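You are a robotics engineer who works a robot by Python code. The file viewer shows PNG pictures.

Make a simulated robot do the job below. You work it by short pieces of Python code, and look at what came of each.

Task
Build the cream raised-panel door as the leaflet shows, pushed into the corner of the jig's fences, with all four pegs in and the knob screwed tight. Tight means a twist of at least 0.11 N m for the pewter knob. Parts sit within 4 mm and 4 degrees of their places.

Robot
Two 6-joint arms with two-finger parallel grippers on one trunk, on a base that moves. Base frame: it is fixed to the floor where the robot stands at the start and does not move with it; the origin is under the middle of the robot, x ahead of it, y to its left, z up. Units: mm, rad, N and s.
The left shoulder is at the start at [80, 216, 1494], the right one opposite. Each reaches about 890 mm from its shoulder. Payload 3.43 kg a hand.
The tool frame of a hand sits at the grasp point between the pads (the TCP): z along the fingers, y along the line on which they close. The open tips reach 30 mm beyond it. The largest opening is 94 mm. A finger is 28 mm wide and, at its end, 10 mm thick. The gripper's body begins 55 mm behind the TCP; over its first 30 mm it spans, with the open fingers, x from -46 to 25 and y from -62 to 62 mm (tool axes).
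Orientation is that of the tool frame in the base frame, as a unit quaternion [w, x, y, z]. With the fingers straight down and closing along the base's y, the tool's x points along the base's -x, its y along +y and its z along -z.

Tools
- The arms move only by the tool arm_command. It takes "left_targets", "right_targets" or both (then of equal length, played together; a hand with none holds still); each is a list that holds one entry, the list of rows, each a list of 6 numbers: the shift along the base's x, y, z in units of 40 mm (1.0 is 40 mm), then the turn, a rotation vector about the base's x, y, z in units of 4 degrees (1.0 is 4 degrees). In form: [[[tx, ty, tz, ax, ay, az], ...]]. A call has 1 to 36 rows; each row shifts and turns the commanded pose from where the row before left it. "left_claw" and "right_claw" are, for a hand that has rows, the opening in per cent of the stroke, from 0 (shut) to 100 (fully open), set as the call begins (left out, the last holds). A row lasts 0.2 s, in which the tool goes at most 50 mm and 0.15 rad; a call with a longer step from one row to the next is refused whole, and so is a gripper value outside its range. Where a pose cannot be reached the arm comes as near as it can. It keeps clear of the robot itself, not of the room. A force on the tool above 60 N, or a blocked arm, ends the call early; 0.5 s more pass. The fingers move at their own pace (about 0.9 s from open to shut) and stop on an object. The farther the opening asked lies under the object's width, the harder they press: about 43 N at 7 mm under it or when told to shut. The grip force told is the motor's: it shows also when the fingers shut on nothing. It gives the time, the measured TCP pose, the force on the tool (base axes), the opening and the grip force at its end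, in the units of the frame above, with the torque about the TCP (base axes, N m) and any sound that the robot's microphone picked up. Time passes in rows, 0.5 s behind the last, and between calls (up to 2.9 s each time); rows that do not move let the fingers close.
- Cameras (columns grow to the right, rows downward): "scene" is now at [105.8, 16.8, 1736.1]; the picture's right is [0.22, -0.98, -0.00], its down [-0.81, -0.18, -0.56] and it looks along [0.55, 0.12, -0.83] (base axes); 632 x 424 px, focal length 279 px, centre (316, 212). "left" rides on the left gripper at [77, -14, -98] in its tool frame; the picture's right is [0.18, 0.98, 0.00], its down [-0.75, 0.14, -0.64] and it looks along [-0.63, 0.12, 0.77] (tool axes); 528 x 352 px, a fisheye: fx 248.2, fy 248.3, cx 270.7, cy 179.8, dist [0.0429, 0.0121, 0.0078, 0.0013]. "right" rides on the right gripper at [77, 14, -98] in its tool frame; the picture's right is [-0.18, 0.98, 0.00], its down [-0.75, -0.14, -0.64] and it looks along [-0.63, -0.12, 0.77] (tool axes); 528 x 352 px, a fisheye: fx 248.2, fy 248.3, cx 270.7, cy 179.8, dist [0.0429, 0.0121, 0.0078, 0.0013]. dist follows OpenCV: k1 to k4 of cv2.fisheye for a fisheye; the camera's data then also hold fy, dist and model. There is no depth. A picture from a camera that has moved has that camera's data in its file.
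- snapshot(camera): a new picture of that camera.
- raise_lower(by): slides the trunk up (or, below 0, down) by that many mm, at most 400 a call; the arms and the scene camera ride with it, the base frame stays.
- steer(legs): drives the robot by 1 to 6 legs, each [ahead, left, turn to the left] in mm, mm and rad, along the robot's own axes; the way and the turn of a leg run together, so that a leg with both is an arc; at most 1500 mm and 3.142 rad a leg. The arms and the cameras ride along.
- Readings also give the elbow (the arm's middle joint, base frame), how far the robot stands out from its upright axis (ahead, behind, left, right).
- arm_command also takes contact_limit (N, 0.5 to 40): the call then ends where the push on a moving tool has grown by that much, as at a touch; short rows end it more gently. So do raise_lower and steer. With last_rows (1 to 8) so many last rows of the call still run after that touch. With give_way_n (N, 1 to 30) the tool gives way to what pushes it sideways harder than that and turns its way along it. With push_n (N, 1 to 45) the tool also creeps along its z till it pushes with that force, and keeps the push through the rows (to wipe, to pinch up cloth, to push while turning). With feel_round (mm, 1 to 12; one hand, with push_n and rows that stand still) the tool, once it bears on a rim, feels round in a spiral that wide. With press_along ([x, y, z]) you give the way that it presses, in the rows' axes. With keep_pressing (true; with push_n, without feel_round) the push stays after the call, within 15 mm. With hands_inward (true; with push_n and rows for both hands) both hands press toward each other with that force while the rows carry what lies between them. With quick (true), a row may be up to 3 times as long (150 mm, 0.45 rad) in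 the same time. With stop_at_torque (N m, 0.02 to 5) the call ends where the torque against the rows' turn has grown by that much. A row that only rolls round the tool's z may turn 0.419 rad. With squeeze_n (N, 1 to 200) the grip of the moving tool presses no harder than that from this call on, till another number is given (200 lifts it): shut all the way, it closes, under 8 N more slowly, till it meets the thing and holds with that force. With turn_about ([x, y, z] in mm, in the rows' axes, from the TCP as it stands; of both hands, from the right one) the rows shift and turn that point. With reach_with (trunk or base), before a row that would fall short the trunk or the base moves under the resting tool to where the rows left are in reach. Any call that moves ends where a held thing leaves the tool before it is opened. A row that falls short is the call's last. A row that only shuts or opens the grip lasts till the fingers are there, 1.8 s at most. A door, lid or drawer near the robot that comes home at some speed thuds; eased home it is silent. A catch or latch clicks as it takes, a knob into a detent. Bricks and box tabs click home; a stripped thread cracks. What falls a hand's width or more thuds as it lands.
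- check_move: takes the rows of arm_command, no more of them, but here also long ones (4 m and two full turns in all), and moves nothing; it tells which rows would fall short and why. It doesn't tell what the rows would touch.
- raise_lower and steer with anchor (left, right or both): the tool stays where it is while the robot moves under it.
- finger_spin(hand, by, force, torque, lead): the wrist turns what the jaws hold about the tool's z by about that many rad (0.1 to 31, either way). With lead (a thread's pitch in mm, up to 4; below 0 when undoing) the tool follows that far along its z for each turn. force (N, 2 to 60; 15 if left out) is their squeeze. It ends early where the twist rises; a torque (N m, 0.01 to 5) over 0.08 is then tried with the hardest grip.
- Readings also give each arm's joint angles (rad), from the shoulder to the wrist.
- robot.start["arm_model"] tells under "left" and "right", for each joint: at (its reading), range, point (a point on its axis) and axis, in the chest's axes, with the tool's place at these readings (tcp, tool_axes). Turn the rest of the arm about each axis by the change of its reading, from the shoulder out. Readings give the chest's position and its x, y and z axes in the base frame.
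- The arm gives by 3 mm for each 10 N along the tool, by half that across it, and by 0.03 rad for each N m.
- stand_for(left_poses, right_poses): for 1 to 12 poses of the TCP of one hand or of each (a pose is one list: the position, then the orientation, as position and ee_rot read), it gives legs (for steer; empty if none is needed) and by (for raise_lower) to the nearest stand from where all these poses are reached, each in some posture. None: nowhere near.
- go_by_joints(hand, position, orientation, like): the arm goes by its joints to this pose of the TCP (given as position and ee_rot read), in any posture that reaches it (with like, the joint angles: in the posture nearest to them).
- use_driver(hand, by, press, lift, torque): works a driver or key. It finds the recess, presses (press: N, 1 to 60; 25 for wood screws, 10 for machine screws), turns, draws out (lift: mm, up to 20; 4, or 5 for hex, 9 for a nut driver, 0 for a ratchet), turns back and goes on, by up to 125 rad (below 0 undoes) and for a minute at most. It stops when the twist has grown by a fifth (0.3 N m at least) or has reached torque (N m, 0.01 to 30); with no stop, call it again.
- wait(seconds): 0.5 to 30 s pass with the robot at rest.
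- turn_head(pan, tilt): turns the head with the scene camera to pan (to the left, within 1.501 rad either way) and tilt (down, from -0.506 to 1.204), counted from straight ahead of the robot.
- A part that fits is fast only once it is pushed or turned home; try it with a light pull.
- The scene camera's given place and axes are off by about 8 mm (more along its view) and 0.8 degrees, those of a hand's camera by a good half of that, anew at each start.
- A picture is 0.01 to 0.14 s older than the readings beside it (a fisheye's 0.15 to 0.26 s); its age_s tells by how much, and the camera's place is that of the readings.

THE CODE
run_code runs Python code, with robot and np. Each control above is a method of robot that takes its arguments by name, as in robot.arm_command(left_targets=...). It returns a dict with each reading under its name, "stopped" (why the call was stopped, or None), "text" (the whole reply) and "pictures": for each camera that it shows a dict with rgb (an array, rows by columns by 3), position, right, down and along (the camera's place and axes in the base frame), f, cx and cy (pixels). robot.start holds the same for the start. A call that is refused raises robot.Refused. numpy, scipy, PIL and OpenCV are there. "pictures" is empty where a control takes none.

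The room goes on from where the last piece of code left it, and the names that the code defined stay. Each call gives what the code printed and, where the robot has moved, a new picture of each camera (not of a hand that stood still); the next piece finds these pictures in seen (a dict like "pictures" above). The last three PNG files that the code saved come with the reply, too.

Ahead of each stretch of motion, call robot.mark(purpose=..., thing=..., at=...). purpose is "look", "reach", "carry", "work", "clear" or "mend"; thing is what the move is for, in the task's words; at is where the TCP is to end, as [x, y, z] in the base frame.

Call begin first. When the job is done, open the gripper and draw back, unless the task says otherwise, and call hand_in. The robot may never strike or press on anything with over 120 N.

Request:
begin()

```text
The code runs in /workdir/runs/start0.
t: 0.0
left_position: [582.3, 263.0, 1071.5]
left_ee_rot: [0.0, -0.001, 1.0, -0.001]
left_force: [-0.4, 0.4, 0.2]
left_ft_torque: [-0.03, 0.02, 0.02]
left_grip_width: 94.1
left_finger_force: 0.0
left_joint angles: [0.096, 0.468, 0.0, 1.504, 0.0, -1.97, -0.096]
left_elbow: [273.8, 234.1, 1184.6]
right_position: [537.6, -634.8, 1096.4]
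right_ee_rot: [-0.001, 0.0, 1.0, 0.0]
right_force: [0.0, 0.1, -1.0]
right_ft_torque: [-0.02, -0.02, -0.02]
right_grip_width: 94.1
right_finger_force: 0.0
right_joint angles: [0.742, 0.869, 0.0, 0.859, 0.0, -1.728, -0.742]
right_elbow: [303.2, -418.6, 1287.7]
trunk travel left (down, up): [-826.0, 14.0]
robot x, y, heading: [-1.3, -2.3, 0.006]
stands out: [627.0, 332.0, 326.0, 697.0]
chest position: [0.7, 0.3, 1494.4]
chest axes: [[1.0, 0.0, -0.0003], [0.0, 1.0, 0.0001], [0.0003, -0.0001, 1.0]]
head pan, tilt: [0.222, 0.974]
at 0 s; pictures: scene, right, left
```

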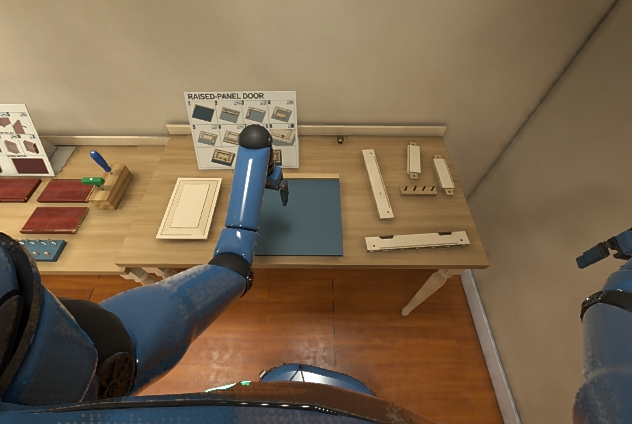

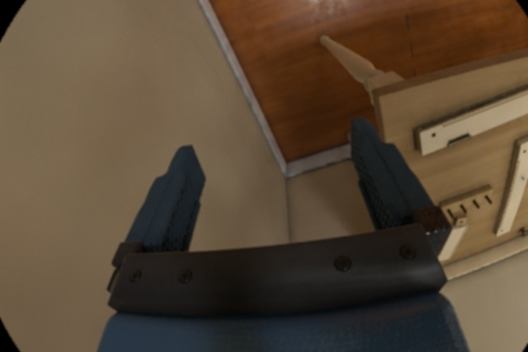

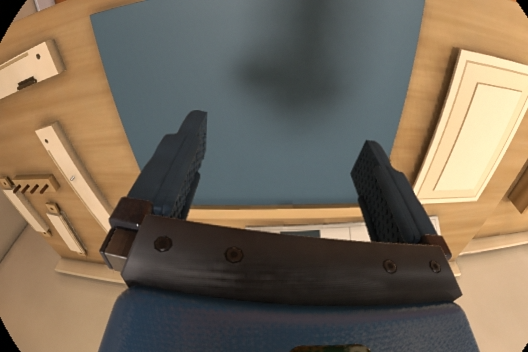

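```python
from PIL import Image
import cv2, os
print(os.getcwd())
print({k:(v if k not in('pictures','text') else None) for k,v in robot.start.items()})
for c,p in robot.start['pictures'].items():
    print(c,{k:v for k,v in p.items() if k!='rgb'})
def crop(p,box,s,name):
    im=Image.fromarray(p['rgb'] if isinstance(p,dict) else p).crop(box)
    im=im.resize((int(im.width*s),int(im.height*s)),Image.LANCZOS); im.save(name)
S0=robot.start['pictures']['scene']
crop(S0,(170,80,320,180),8,'a.png')
crop(S0,(330,120,500,280),6,'b.png')
crop(S0,(140,150,360,280),5,'c.png')
```

```text
/workdir/runs/start0
{'stopped': None, 'text': None, 't': 0.0, 'left_position': [582.3, 263.0, 1071.5], 'left_ee_rot': [0.0, -0.001, 1.0, -0.001], 'left_force': [-0.4, 0.4, 0.2], 'left_ft_torque': [-0.03, 0.02, 0.02], 'left_grip_width': 94.1, 'left_finger_force': 0.0, 'left_joint angles': [0.096, 0.468, 0.0, 1.504, 0.0, -1.97, -0.096], 'left_elbow': [273.8, 234.1, 1184.6], 'right_position': [537.6, -634.8, 1096.4], 'right_ee_rot': [-0.001, 0.0, 1.0, 0.0], 'right_force': [0.0, 0.1, -1.0], 'right_ft_torque': [-0.02, -0.02, -0.02], 'right_grip_width': 94.1, 'right_finger_force': 0.0, 'right_joint angles': [0.742, 0.869, 0.0, 0.859, 0.0, -1.728, -0.742], 'right_elbow': [303.2, -418.6, 1287.7], 'trunk travel left (down, up)': [-826.0, 14.0], 'robot x, y, heading': [-1.3, -2.3, 0.006], 'stands out': [627.0, 332.0, 326.0, 697.0], 'chest position': [0.7, 0.3, 1494.4], 'chest axes': [[1.0, 0.0, -0.0003], [0.0, 1.0, 0.0001], [0.0003, -0.0001, 1.0]], 'head pan, tilt': [0.222, 0.974], 'pictures': None, 'arm_model': {'left': {'at': [0.09582, 0.46722, 0.0, 1.50395, 0.0, -1.971, -0.09582], 'range': [[-1.8675, 1.8675], [-1.15192, 2.16421], [0.0, 0.0], [0.03491, 2.56563], [-2.86234, 2.86234], [-2.00713, 2.00713],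 [-3.00197, 3.00197]], 'point': [[79.6, 215.8, 102.1], [79.6, 215.8, 0.2], [128.4, 220.4, -96.9], [275.0, 234.5, -306.7], [382.6, 244.9, -301.1], [580.5, 263.9, -216.9], [580.5, 263.9, -286.9]], 'axis': [[-0.0003, 0.0001, 1.0], [0.0957, -0.9954, 0.0001], [0.0, 0.0, 0.0], [0.0957, -0.9954, 0.0001], [-0.9166, -0.0881, -0.39], [0.0957, -0.9954, 0.0001], [-0.0004, 0.0, 1.0]], 'slides': [False, False, False, False, False, False, False], 'tcp': [580.6, 263.9, -421.9], 'tool_axes': [[-1.0, 0.0, -0.0004], [0.0, 1.0, 0.0], [0.0004, 0.0, -1.0]]}, 'right': {'at': [0.74142, 0.869, 0.0, 0.858, 0.0, -1.727, -0.74142], 'range': [[-1.8675, 1.8675], [-1.15192, 2.16421], [0.0, 0.0], [0.03491, 2.56563], [-2.86234, 2.86234], [-2.00713, 2.00713], [-3.00197, 3.00197]], 'point': [[79.6, -215.5, 102.1], [79.6, -215.5, 0.3], [140.8, -271.6, -69.9], [301.4, -418.6, -205.4], [379.7, -490.3, -226.1], [537.0, -634.3, -192.5], [537.0, -634.3, -262.5]], 'axis': [[0.0003, -0.0001, -1.0], [-0.6753, -0.7375, -0.0001], [0.0, 0.0, 0.0], [-0.6753, -0.7375, -0.0001], [0.7285, -0.6671, 0.1558], [-0.6753, -0.7375, -0.0001], [0.0002, -0.0001, -1.0]], 'slides': [False, False, False, False, False, False, False], 'tcp': [537.0, -634.3, -397.5], 'tool_axes': [[-1.0, 0.0, -0.0002], [0.0, 1.0, -0.0001], [0.0002, -0.0001, -1.0]]}}}
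scene {'position': array([ 105.8,   16.8, 1736.1]), 'right': array([ 2.194e-01, -9.756e-01, -2.000e-04]), 'down': array([-0.8066, -0.1813, -0.5625]), 'along': array([ 0.5488,  0.1235, -0.8268]), 'f': 279.3, 'cx': 316.0, 'cy': 212.0, 'age_s': 0.037}
right {'position': array([ 461.4, -619.4, 1194.2]), 'right': array([1.831e-01, 9.831e-01, 2.000e-04]), 'down': array([ 0.7538, -0.1406,  0.6419]), 'along': array([ 0.6311, -0.1173, -0.7668]), 'f': 248.2, 'cx': 270.7, 'cy': 179.8, 'fy': 248.3, 'dist': array([0.0429, 0.0121, 0.0078, 0.0013]), 'model': 'fisheye', 'age_s': 0.211}
left {'position': array([ 504.5,  250.3, 1168.3]), 'right': array([-1.848e-01,  9.828e-01,  6.000e-04]), 'down': array([0.7529, 0.1412, 0.6428]), 'along': array([ 0.6317,  0.1192, -0.766 ]), 'f': 248.2, 'cx': 270.7, 'cy': 179.8, 'fy': 248.3, 'dist': array([0.0429, 0.0121, 0.0078, 0.0013]), 'model': 'fisheye', 'age_s': 0.24}
at 0 s; pictures: a.png, b.png, c.png
```

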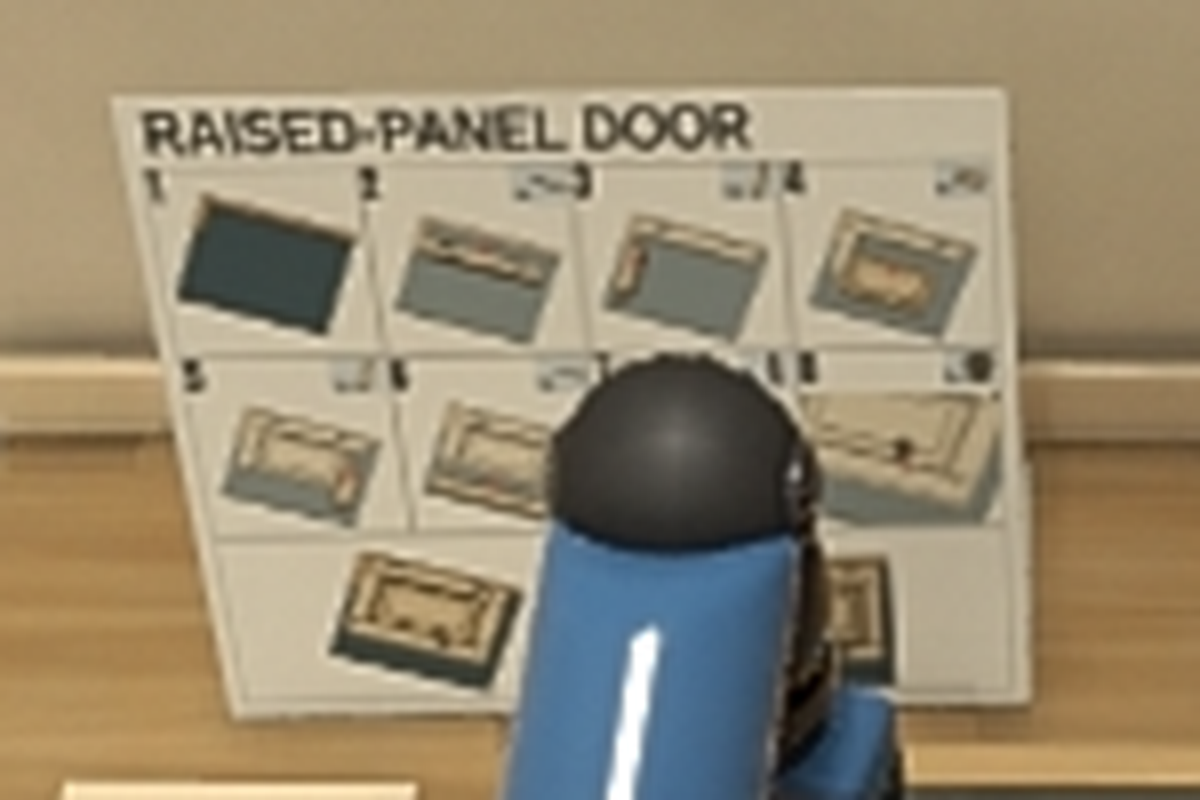

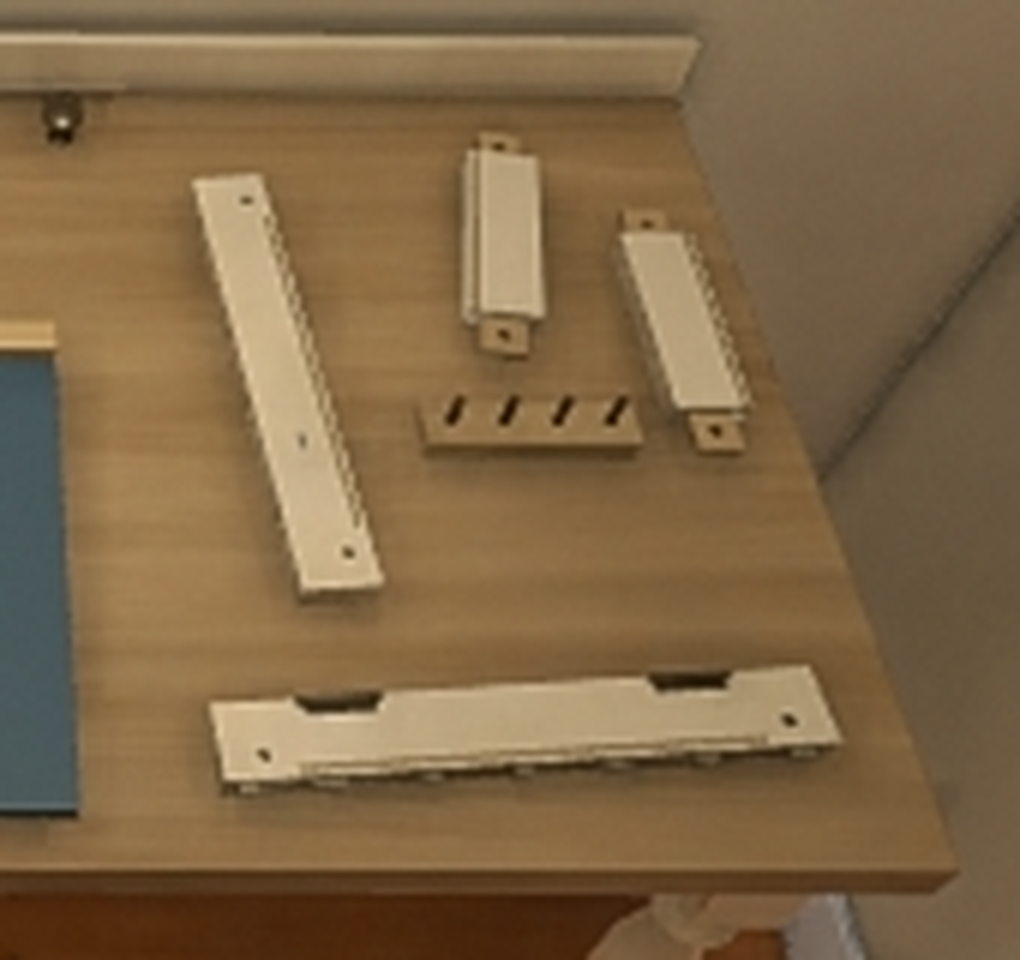

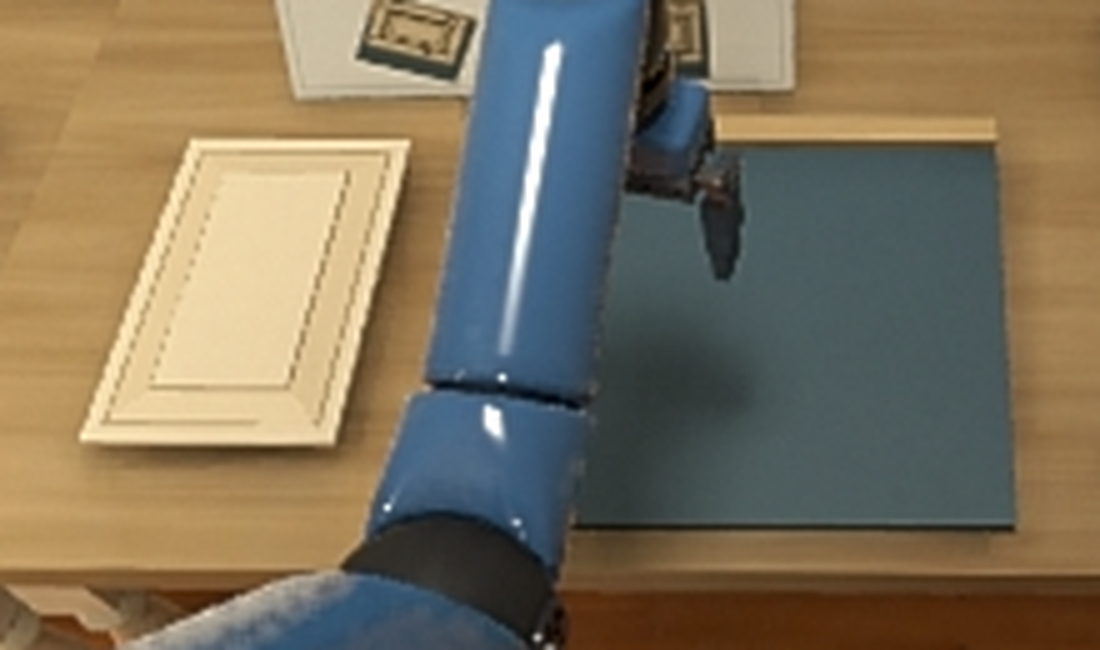

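```python
from scipy.spatial.transform import Rotation as Rot
def ray(p,u,v):
    if p.get('model')=='fisheye':
        K=np.array([[p['f'],0,p['cx']],[0,p['fy'],p['cy']],[0,0,1]])
        xd=(u-p['cx'])/p['f']; yd=(v-p['cy'])/p['fy']; td=np.hypot(xd,yd); k=p['dist']; t=td
        for _ in range(20):
            f=t*(1+k[0]*t**2+k[1]*t**4+k[2]*t**6+k[3]*t**8)-td
            t-=f/(1+3*k[0]*t**2+5*k[1]*t**4+7*k[2]*t**6+9*k[3]*t**8)
        s=np.sin(t)/max(td,1e-9)
        d=xd*s*p['right']+yd*s*p['down']+np.cos(t)*p['along']
    else:
        d=(u-p['cx'])/p['f']*p['right']+(v-p['cy'])/p['f']*p['down']+p['along']
    return np.array(p['position'],float),d/np.linalg.norm(d)
def proj(p,X):
    X=np.asarray(X,float); d=X-p['position']
    x=d@p['right'];y=d@p['down'];z=d@p['along']
    if p.get('model')=='fisheye':
        r=np.hypot(x,y); t=np.arctan2(r,z);k=p['dist']
        td=t*(1+k[0]*t**2+k[1]*t**4+k[2]*t**6+k[3]*t**8); s=td/np.maximum(r,1e-9)
        return np.stack([p['cx']+p['f']*x*s,p['cy']+p['fy']*y*s],-1)
    return np.stack([p['cx']+p['f']*x/z,p['cy']+p['f']*y/z],-1)
def onz(p,u,v,z):
    o,d=ray(p,u,v); return o+d*(z-o[2])/d[2]
def tri(obs):
    A=np.zeros((3,3));b=np.zeros(3)
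    R=[ray(*o) for o in obs]
    for o,d in R:
        M=np.eye(3)-np.outer(d,d);A+=M;b+=M@o
    X=np.linalg.solve(A,b)
    return X,[round(float(np.linalg.norm(np.cross(X-o,d))),1) for o,d in R]
def avg(cam,n=8):
    ps=[robot.snapshot(camera=cam)['pictures'][cam] for _ in range(n)]
    p=dict(ps[-1]); p['rgb']=np.mean([q['rgb'].astype(float) for q in ps],0).round().astype(np.uint8); return p
np.set_printoptions(precision=1,suppress=True,linewidth=160)
L0=robot.start['pictures']['left'];R0=robot.start['pictures']['right']
print(tri([(S0,343,255),(L0,91,14)]))
print(tri([(S0,156,238),(L0,527,70)]))
print(tri([(S0,207,239),(L0,460,49)]))
print(tri([(S0,222,178),(L0,413,203)]))
print(tri([(S0,470,243),(R0,416,130)]))
print(tri([(S0,489,265),(R0,372,90)]))
crop(L0,(0,0,528,352),2.5,'a.png');crop(R0,(328,0,528,300),4,'b.png')
```

```text
(array([534.8,  18.9, 853.1]), [2.0, 2.0])
(array([458.4, 693.4, 836.6]), [4.3, 4.3])
(array([484.6, 495.7, 872. ]), [1.5, 1.5])
(array([728.8, 534.2, 907.5]), [2.7, 2.7])
(array([ 677.3, -411.9,  858.1]), [1.2, 1.2])
(array([ 615.4, -482.9,  829.8]), [5.7, 5.7])
at 0 s; pictures: a.png, b.png
```

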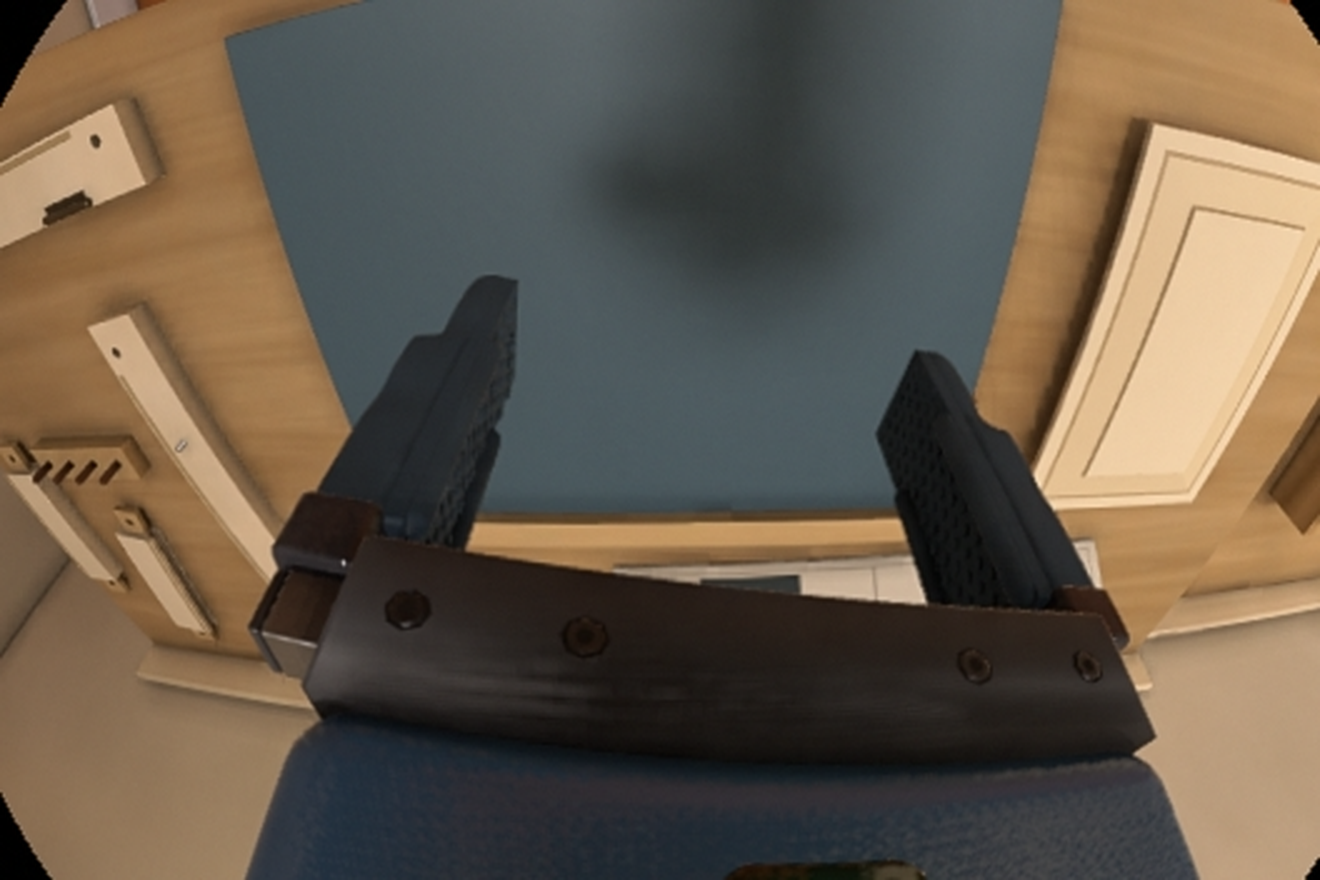

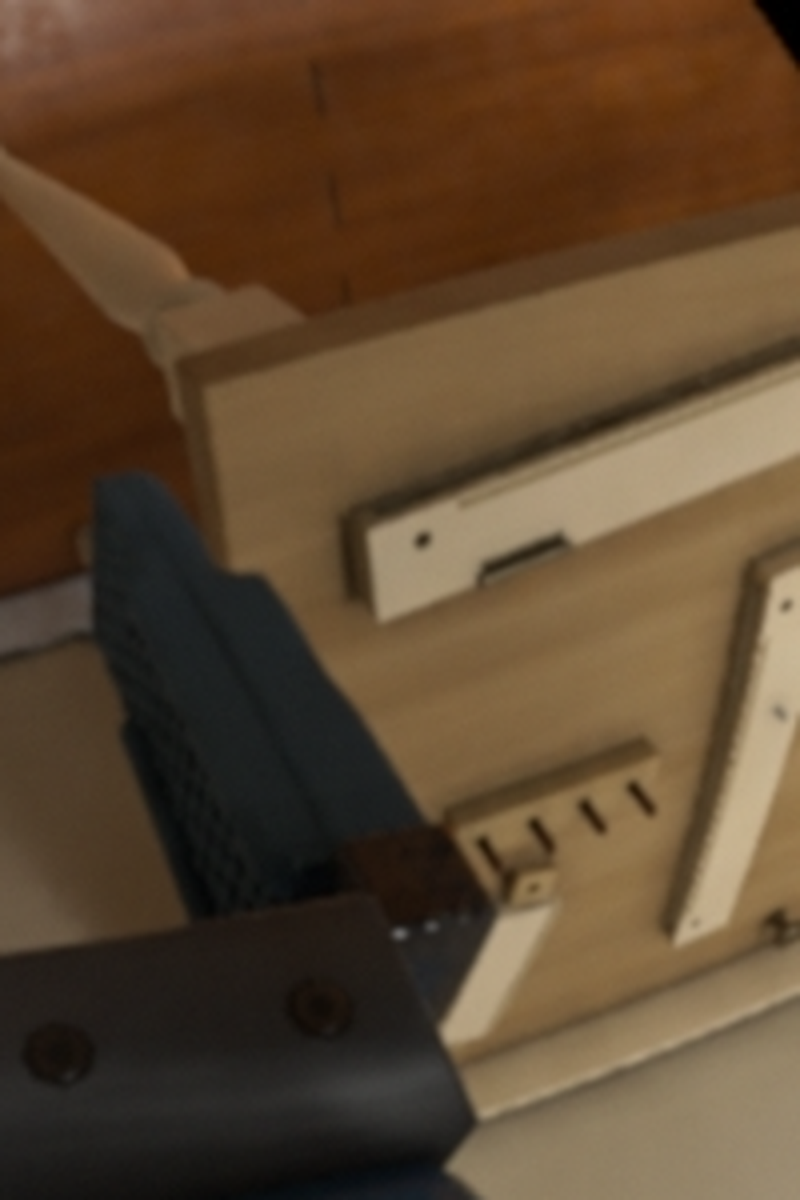

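```python
S0=avg('scene',12)
for uv in [(116,264),(489,265),(343,255),(254,254),(340,178),(340,173),(300,173)]:
    print(uv,onz(S0,*uv,850))
a=onz(S0,116,263.5,845);b=onz(S0,489,265,845);print(np.arctan2(-(a-b)[0],(a-b)[1]))
```

```text
(116, 264) [335.6 766.8 850. ]
(489, 265) [ 610.4 -472.1  850. ]
(343, 255) [538.3  18.  850. ]
(254, 254) [474.1 320.9 850. ]
(340, 178) [883.8  88.9 850. ]
(340, 173) [911.4  93.8 850. ]
(300, 173) [874.2 259.2 850. ]
0.21680549823057235
at 0 s; pictures: none, as the robot has not moved
```

```python
TH=0.219
def Rz(t): return np.array([[np.cos(t),-np.sin(t),0],[np.sin(t),np.cos(t),0],[0,0,1]])
def W(a,b=None,z=None):
    v=np.array(a if b is None else [a,b,z],float); return v@Rz(TH).T
def B(X): return np.asarray(X,float)@Rz(TH)
from PIL import ImageDraw
def ortho(p,a0,a1,b0,b1,z,s,name=None,grid=50,marks=(),gain=1.0):
    # picture: up = +a, left = +b
    H=int((a1-a0)*s);Wd=int((b1-b0)*s)
    aa,bb=np.meshgrid(a1-(np.arange(H)+.5)/s,b1-(np.arange(Wd)+.5)/s,indexing='ij')
    X=W(np.stack([aa,bb,np.full_like(aa,z)],-1))
    uv=proj(p,X).astype(np.float32)
    im=cv2.remap(p['rgb'],uv[...,0],uv[...,1],cv2.INTER_CUBIC)
    if name is None: return im
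    im=np.clip(im*float(gain),0,255).astype(np.uint8)
    I=Image.fromarray(im);d=ImageDraw.Draw(I,'RGBA')
    if grid:
        for a in np.arange(np.ceil(a0/grid)*grid,a1,grid):
            y=(a1-a)*s;d.line([(0,y),(Wd,y)],fill=(0,255,255,60));d.text((2,y+1),'%d'%a,fill=(255,255,0,255))
        for b in np.arange(np.ceil(b0/grid)*grid,b1,grid):
            x=(b1-b)*s;d.line([(x,0),(x,H)],fill=(0,255,255,60));d.text((x+2,2),'%d'%b,fill=(255,255,0,255))
    for m in marks:
        x=(b1-m[1])*s;y=(a1-m[0])*s;d.line([(x-6,y),(x+6,y)],fill=(255,0,0,255));d.line([(x,y-6),(x,y+6)],fill=(255,0,0,255))
    I.save(name)
ortho(S0,450,1250,-700,750,865,1.1,'a.png')
ortho(S0,480,1130,-650,-50,868,2,'b.png')
ortho(L0,450,1050,-500,650,860,1.3,'c.png')
```

```text
at 0 s; pictures: a.png, b.png, c.png
```

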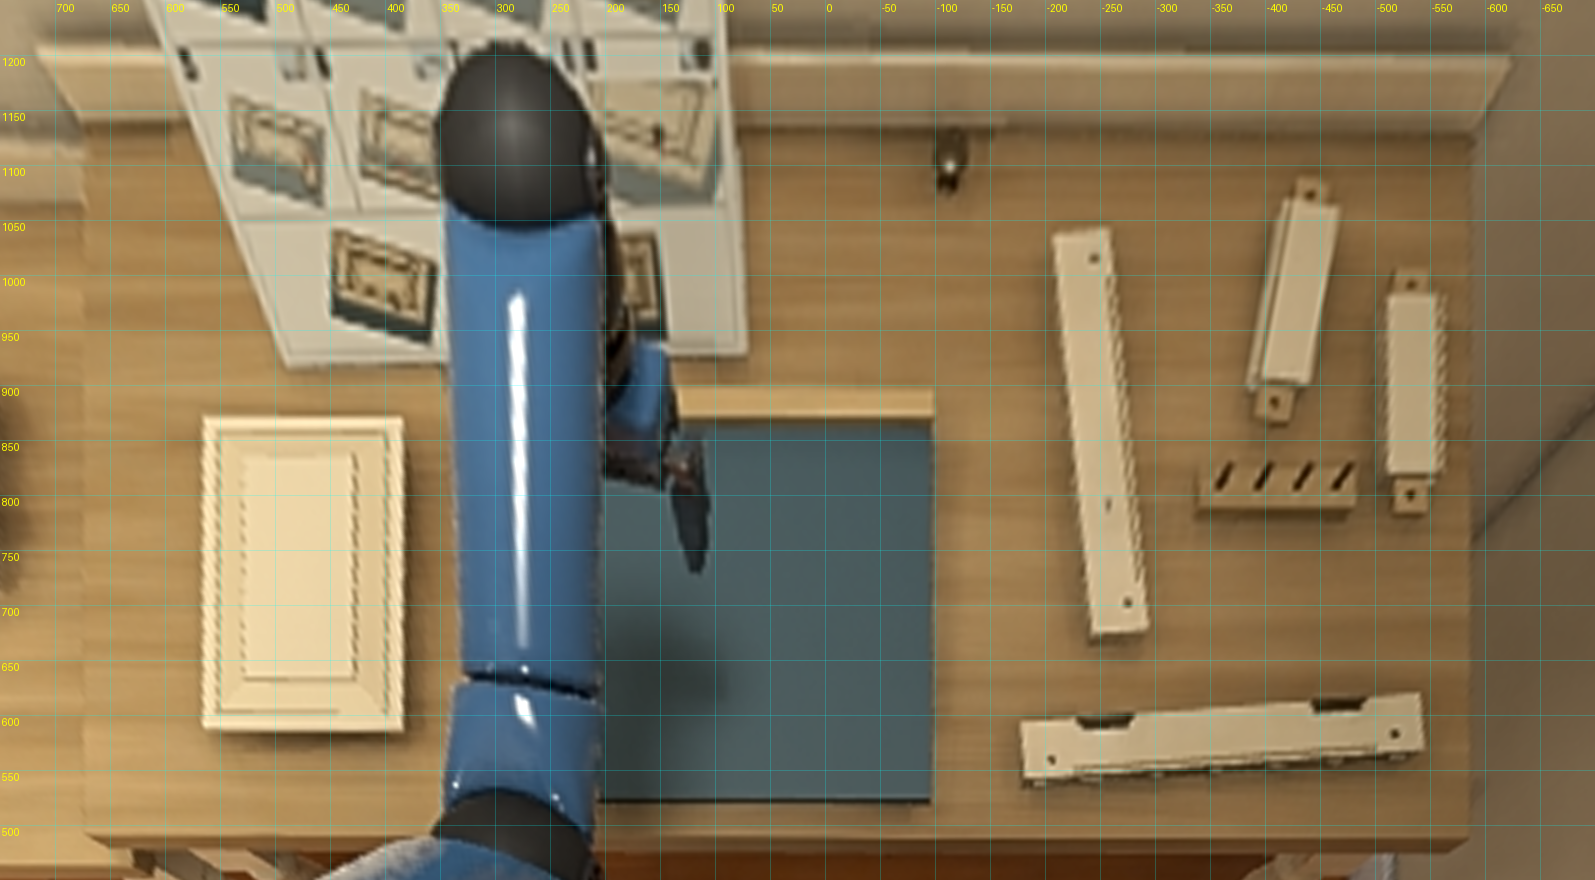

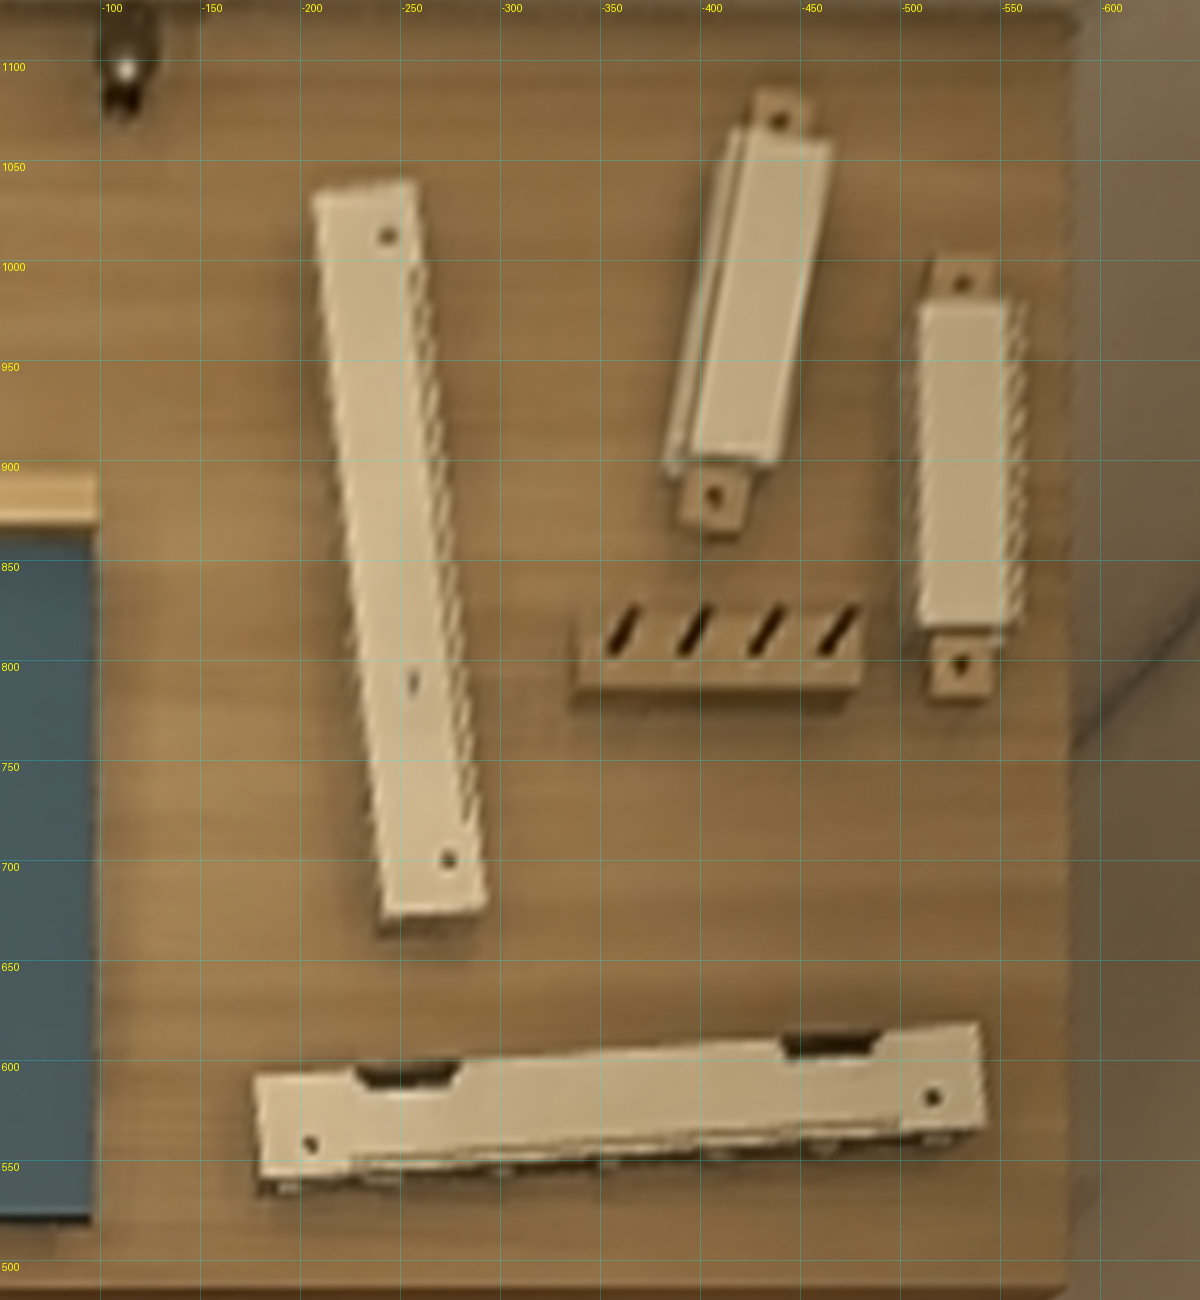

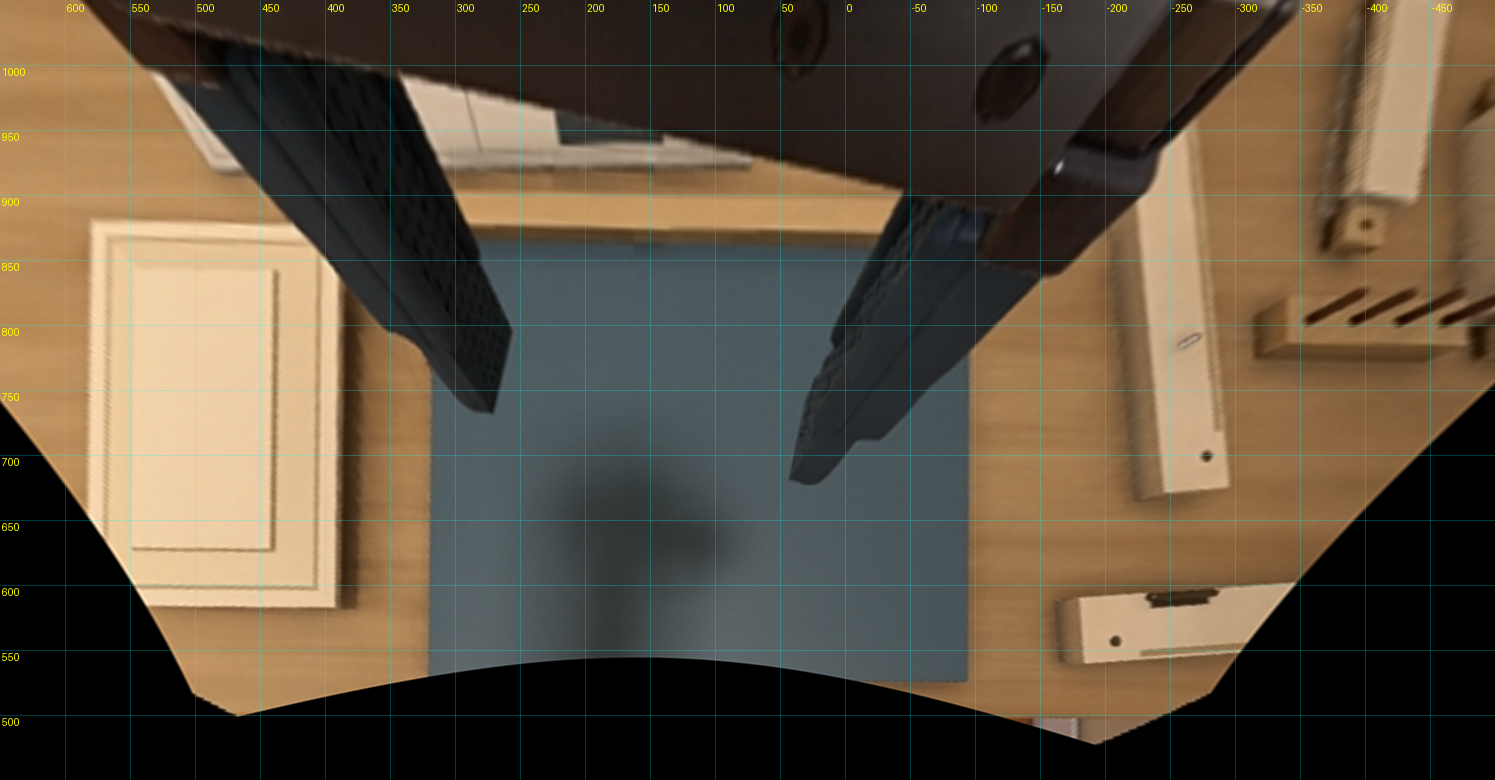

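```python
from scipy.spatial.transform import Slerp
from scipy.interpolate import PchipInterpolator
last=dict(robot.start)
def q2R(q): return Rot.from_quat([q[1],q[2],q[3],q[0]]).as_matrix()
def R2q(R):
    x,y,z,w=Rot.from_matrix(R).as_quat(); return [float(w),float(x),float(y),float(z)]
DOWN=np.array([[-1,0,0],[0,1,0],[0,0,-1.]])
def Ry(t): return Rot.from_rotvec([0,t,0]).as_matrix()
def Rx(t): return Rot.from_rotvec([t,0,0]).as_matrix()
def ori(yaw=0,lean=0,roll=0):
    # degrees, bench axes; lean>0 swings the fingers away from the camera side (forward at yaw 0)
    return Rz(TH+np.radians(yaw))@Ry(-np.radians(lean))@Rx(np.radians(roll))@DOWN
def pose(h,r=None):
    r=r or last; return np.array(r[h+'_position'],float),q2R(r[h+'_ee_rot'])
CAMP={'left':np.array([77,-14,-98.]),'right':np.array([77,14,-98.])}
CAMR={}
for h in('left','right'):
    p=robot.start['pictures'][h];P,R=pose(h,robot.start)
    CAMR[h]=R.T@np.stack([p['right'],p['down'],p['along']],1)
def simcam(h,P,R):
    p=dict(robot.start['pictures'][h]);M=R@CAMR[h]
    p.update(position=P+R@CAMP[h],right=M[:,0],down=M[:,1],along=M[:,2]);return p
def path(P0,R0,wps,v=38,w=0.12,n=None,blend=25):
    # smooth rows through waypoints [(P,R)], corners rounded
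    Ps=[np.array(P0,float)]+[np.array(p,float) for p,_ in wps];Rs=[R0]+[r for _,r in wps]
    L=[max(np.linalg.norm(Ps[i+1]-Ps[i])/v,Rot.from_matrix(Rs[i+1]@Rs[i].T).magnitude()/w,1e-3) for i in range(len(wps))]
    s=np.r_[0,np.cumsum(L)];T=s[-1]
    if n is None: n=int(np.ceil(T))+(2 if T>1 else 1)
    vel=np.ones(n)
    if n>=5: vel[[0,-1]]=.35;vel[[1,-2]]=.75
    elif n>=3: vel[[0,-1]]=.6
    t=np.r_[0,np.cumsum(vel)]/vel.sum()*T;t[-1]=T
    sl=Slerp(s,Rot.from_matrix(np.array(Rs)));PA=np.array(Ps)
    lin=lambda x:np.stack([np.interp(x,s,PA[:,k]) for k in range(3)],-1)
    Q=lin(t)
    if len(wps)>1 and blend:
        for i in range(1,n):
            hw=min(blend/v,t[i],T-t[i]);Q[i]=lin(t[i]+np.linspace(-hw,hw,9)).mean(0)
    RR=sl(np.clip(t,0,T))
    rows=[list(np.r_[(Q[i+1]-Q[i])/40,(RR[i+1]*RR[i].inv()).as_rotvec()/np.radians(4)].astype(float)) for i in range(n)]
    return [[float(x) for x in r] for r in rows]
def show(r,hs=('left','right')):
    print('t',r.get('t'),'stopped:',r.get('stopped'))
    for h in hs:
        P,R=pose(h,r);Rb=Rz(TH).T@R
        yaw=np.degrees(np.arctan2(-Rb[0,1],Rb[1,1]))
        print(h,'abz',B(P),'yaw %.1f'%yaw,'z-axis',np.round(Rb[:,2],3).tolist(),'F',B(r[h+'_force']),'T',np.round(B(r[h+'_ft_torque']),2).tolist(),'w',r[h+'_grip_width'],'gf',r[h+'_finger_force'],'q',r[h+'_joint angles'],'elb',B(r[h+'_elbow']))
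    for k in r:
        if 'sound' in k or 'heard' in k: print(k,r[k])
shots=[]
def rec(r):
    global last
    last=r
    for c,p in r.get('pictures',{}).items():
        if c in('left','right'):
            p['tcp']=pose(c,r)
    return r
def go(h,wps,claw=None,v=38,w=0.12,n=None,blend=25,extra=[],check=True,quiet=False,**kw):
    P,R=pose(h);rows=path(P,R,wps,v,w,n,blend)+extra
    a={h+'_targets':[rows]}
    if claw is not None:a[h+'_claw']=claw
    r=rec(robot.arm_command(**a,**kw))
    if not quiet: show(r,(h,))
    return r
def chk(h,wps,**kw):
    P,R=pose(h);rows=path(P,R,wps,**kw);r=robot.check_move(**{h+'_targets':[rows]});print(len(rows),'rows:',r['text']);return r
def mark(p,t,at): robot.mark(purpose=p,thing=t,at=[float(x) for x in at])
leaf=lambda s,t:W(922+142*t,490-418*s,845+282*t)
def simview(h,P,R,name):
    p=simcam(h,P,R);im=Image.fromarray(robot.start['pictures'][h]['rgb']).resize((1056,704));d=ImageDraw.Draw(im)
    for s in np.linspace(0,1,5): d.line([tuple(2*proj(p,leaf(s,t))) for t in np.linspace(0,1,10)],fill=(255,0,0))
    for t in [0,.32,.62,.9,1]: d.line([tuple(2*proj(p,leaf(s,t))) for s in np.linspace(0,1,10)],fill=(255,0,0))
    for poly in ([(590,385),(870,385),(870,565),(590,565),(590,385)],[(525,320),(890,320),(890,-100)]):
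        for i in range(len(poly)-1):
            d.line([tuple(2*proj(p,W(*(np.array(poly[i])*(1-t)+np.array(poly[i+1])*t),860))) for t in np.linspace(0,1,10)],fill=(0,255,0))
    im.save(name)
print(B(pose('left')[0]))
simview('left',W(740,330,1090),ori(0,15),'a.png')
simview('left',W(850,290,1130),ori(0,52),'b.png')
chk('left',[(W(740,330,1090),ori(0,15)),(W(850,290,1130),ori(0,52))])
r=robot.stand_for(right_poses=[list(W(1105,-112,875))+R2q(ori(0))]);print(r['text'])
```

```text
[ 625.5  130.2 1071.5]
14 rows: every row is in reach
legs: [[375.0, -75.0, 0.0], [0.0, 0.0, 1.571]]
by: -200.0
at 0 s; pictures: scene, a.png, b.png
```

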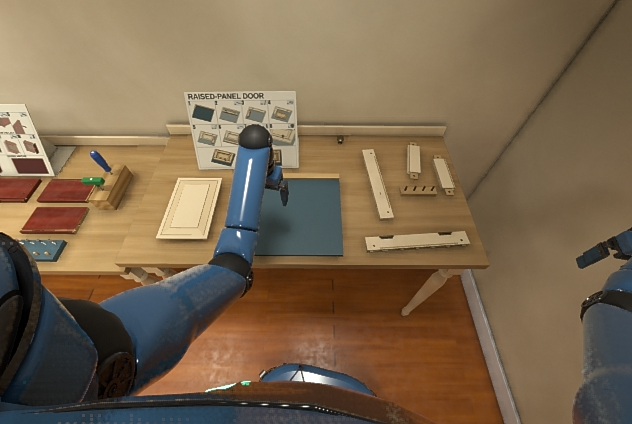

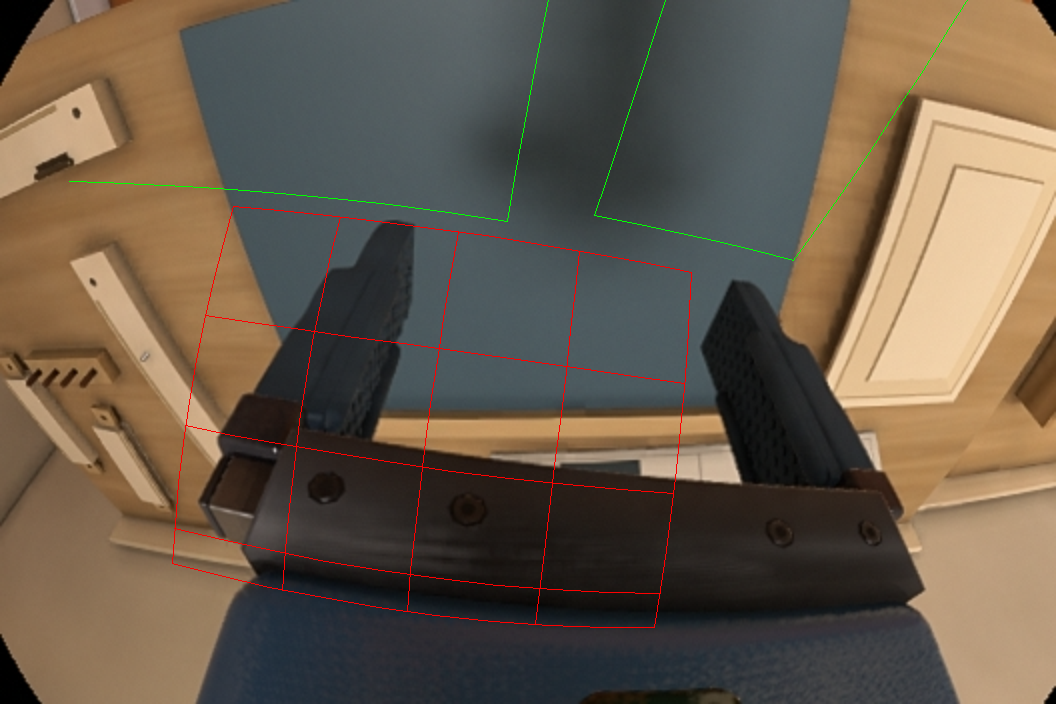

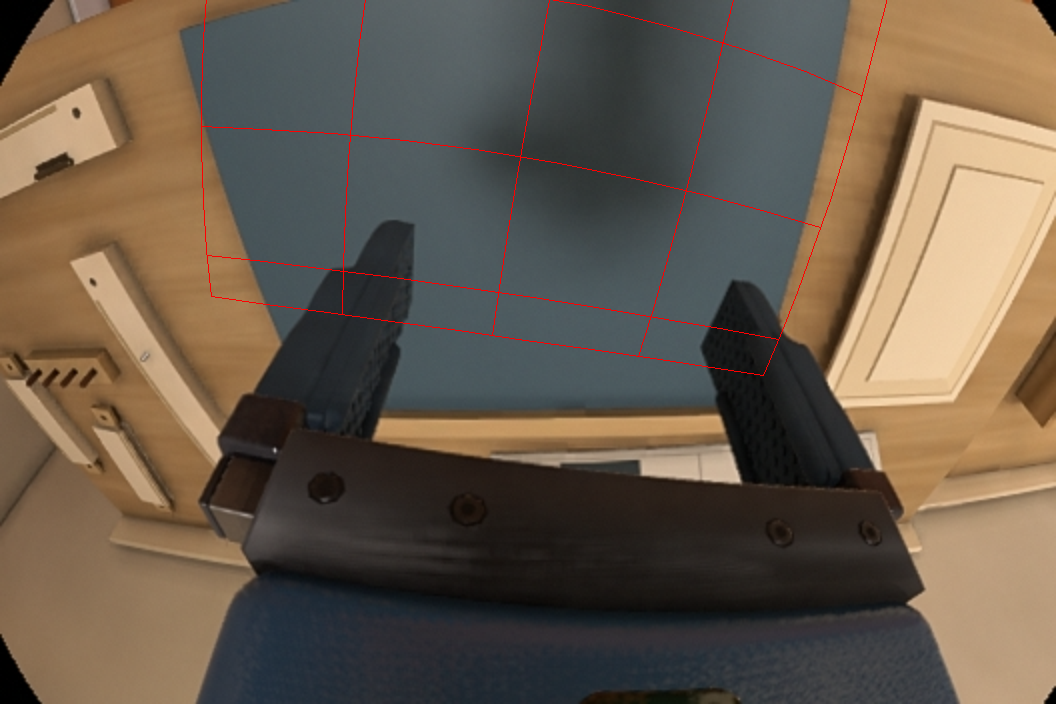

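```python
mark('look','leaflet',W(865,275,1120))
r=go('left',[(W(790,250,1060),ori(0,14))])
L1=avg('left',6)
r=go('left',[(W(865,275,1120),ori(0,54))])
L2=avg('left',8)
S1=avg('scene',8)
def rect_leaf(p,name,t0=0,t1=1,s=3.2):
    Wd=int(440*s);H=int(330*(t1-t0)*s)
    ss,tt=np.meshgrid(np.linspace(-.03,1.03,Wd),np.linspace(t1,t0,H))
    X=W(np.stack([922+142*tt,490-418*ss,845+282*tt],-1));uv=proj(p,X).astype(np.float32)
    Image.fromarray(cv2.remap(p['rgb'],uv[...,0],uv[...,1],cv2.INTER_LANCZOS4)).save(name)
rect_leaf(L2,'a.png',.25,1.02,3.6);rect_leaf(L1,'b.png',-.05,.7,3.6);crop(L1,(0,0,528,352),2.5,'c.png')
```

```text
t 2.1 stopped: None
left abz [ 788.1  250.3 1058.6] yaw -0.0 z-axis [0.238, 0.006, -0.971] F [ 0.2 -0.4 -0.9] T [-0.01, -0.03, 0.04] w 94.1 gf 0.0 q [0.311, 0.855, 0.0, 0.75, 0.017, -1.361, -0.093] elb [ 425.   218.2 1284.4]
t 4.0 stopped: None
left abz [ 864.7  276.5 1119.8] yaw 0.0 z-axis [0.808, -0.0, -0.589] F [0.  1.1 0.3] T [-0.02, -0.04, 0.02] w 94.1 gf 0.1 q [0.363, 0.693, 0.0, 1.002, 0.169, -0.763, -0.206] elb [ 382.5  230.  1238.9]
at 4 s; pictures: scene, left, a.png, b.png, c.png
```

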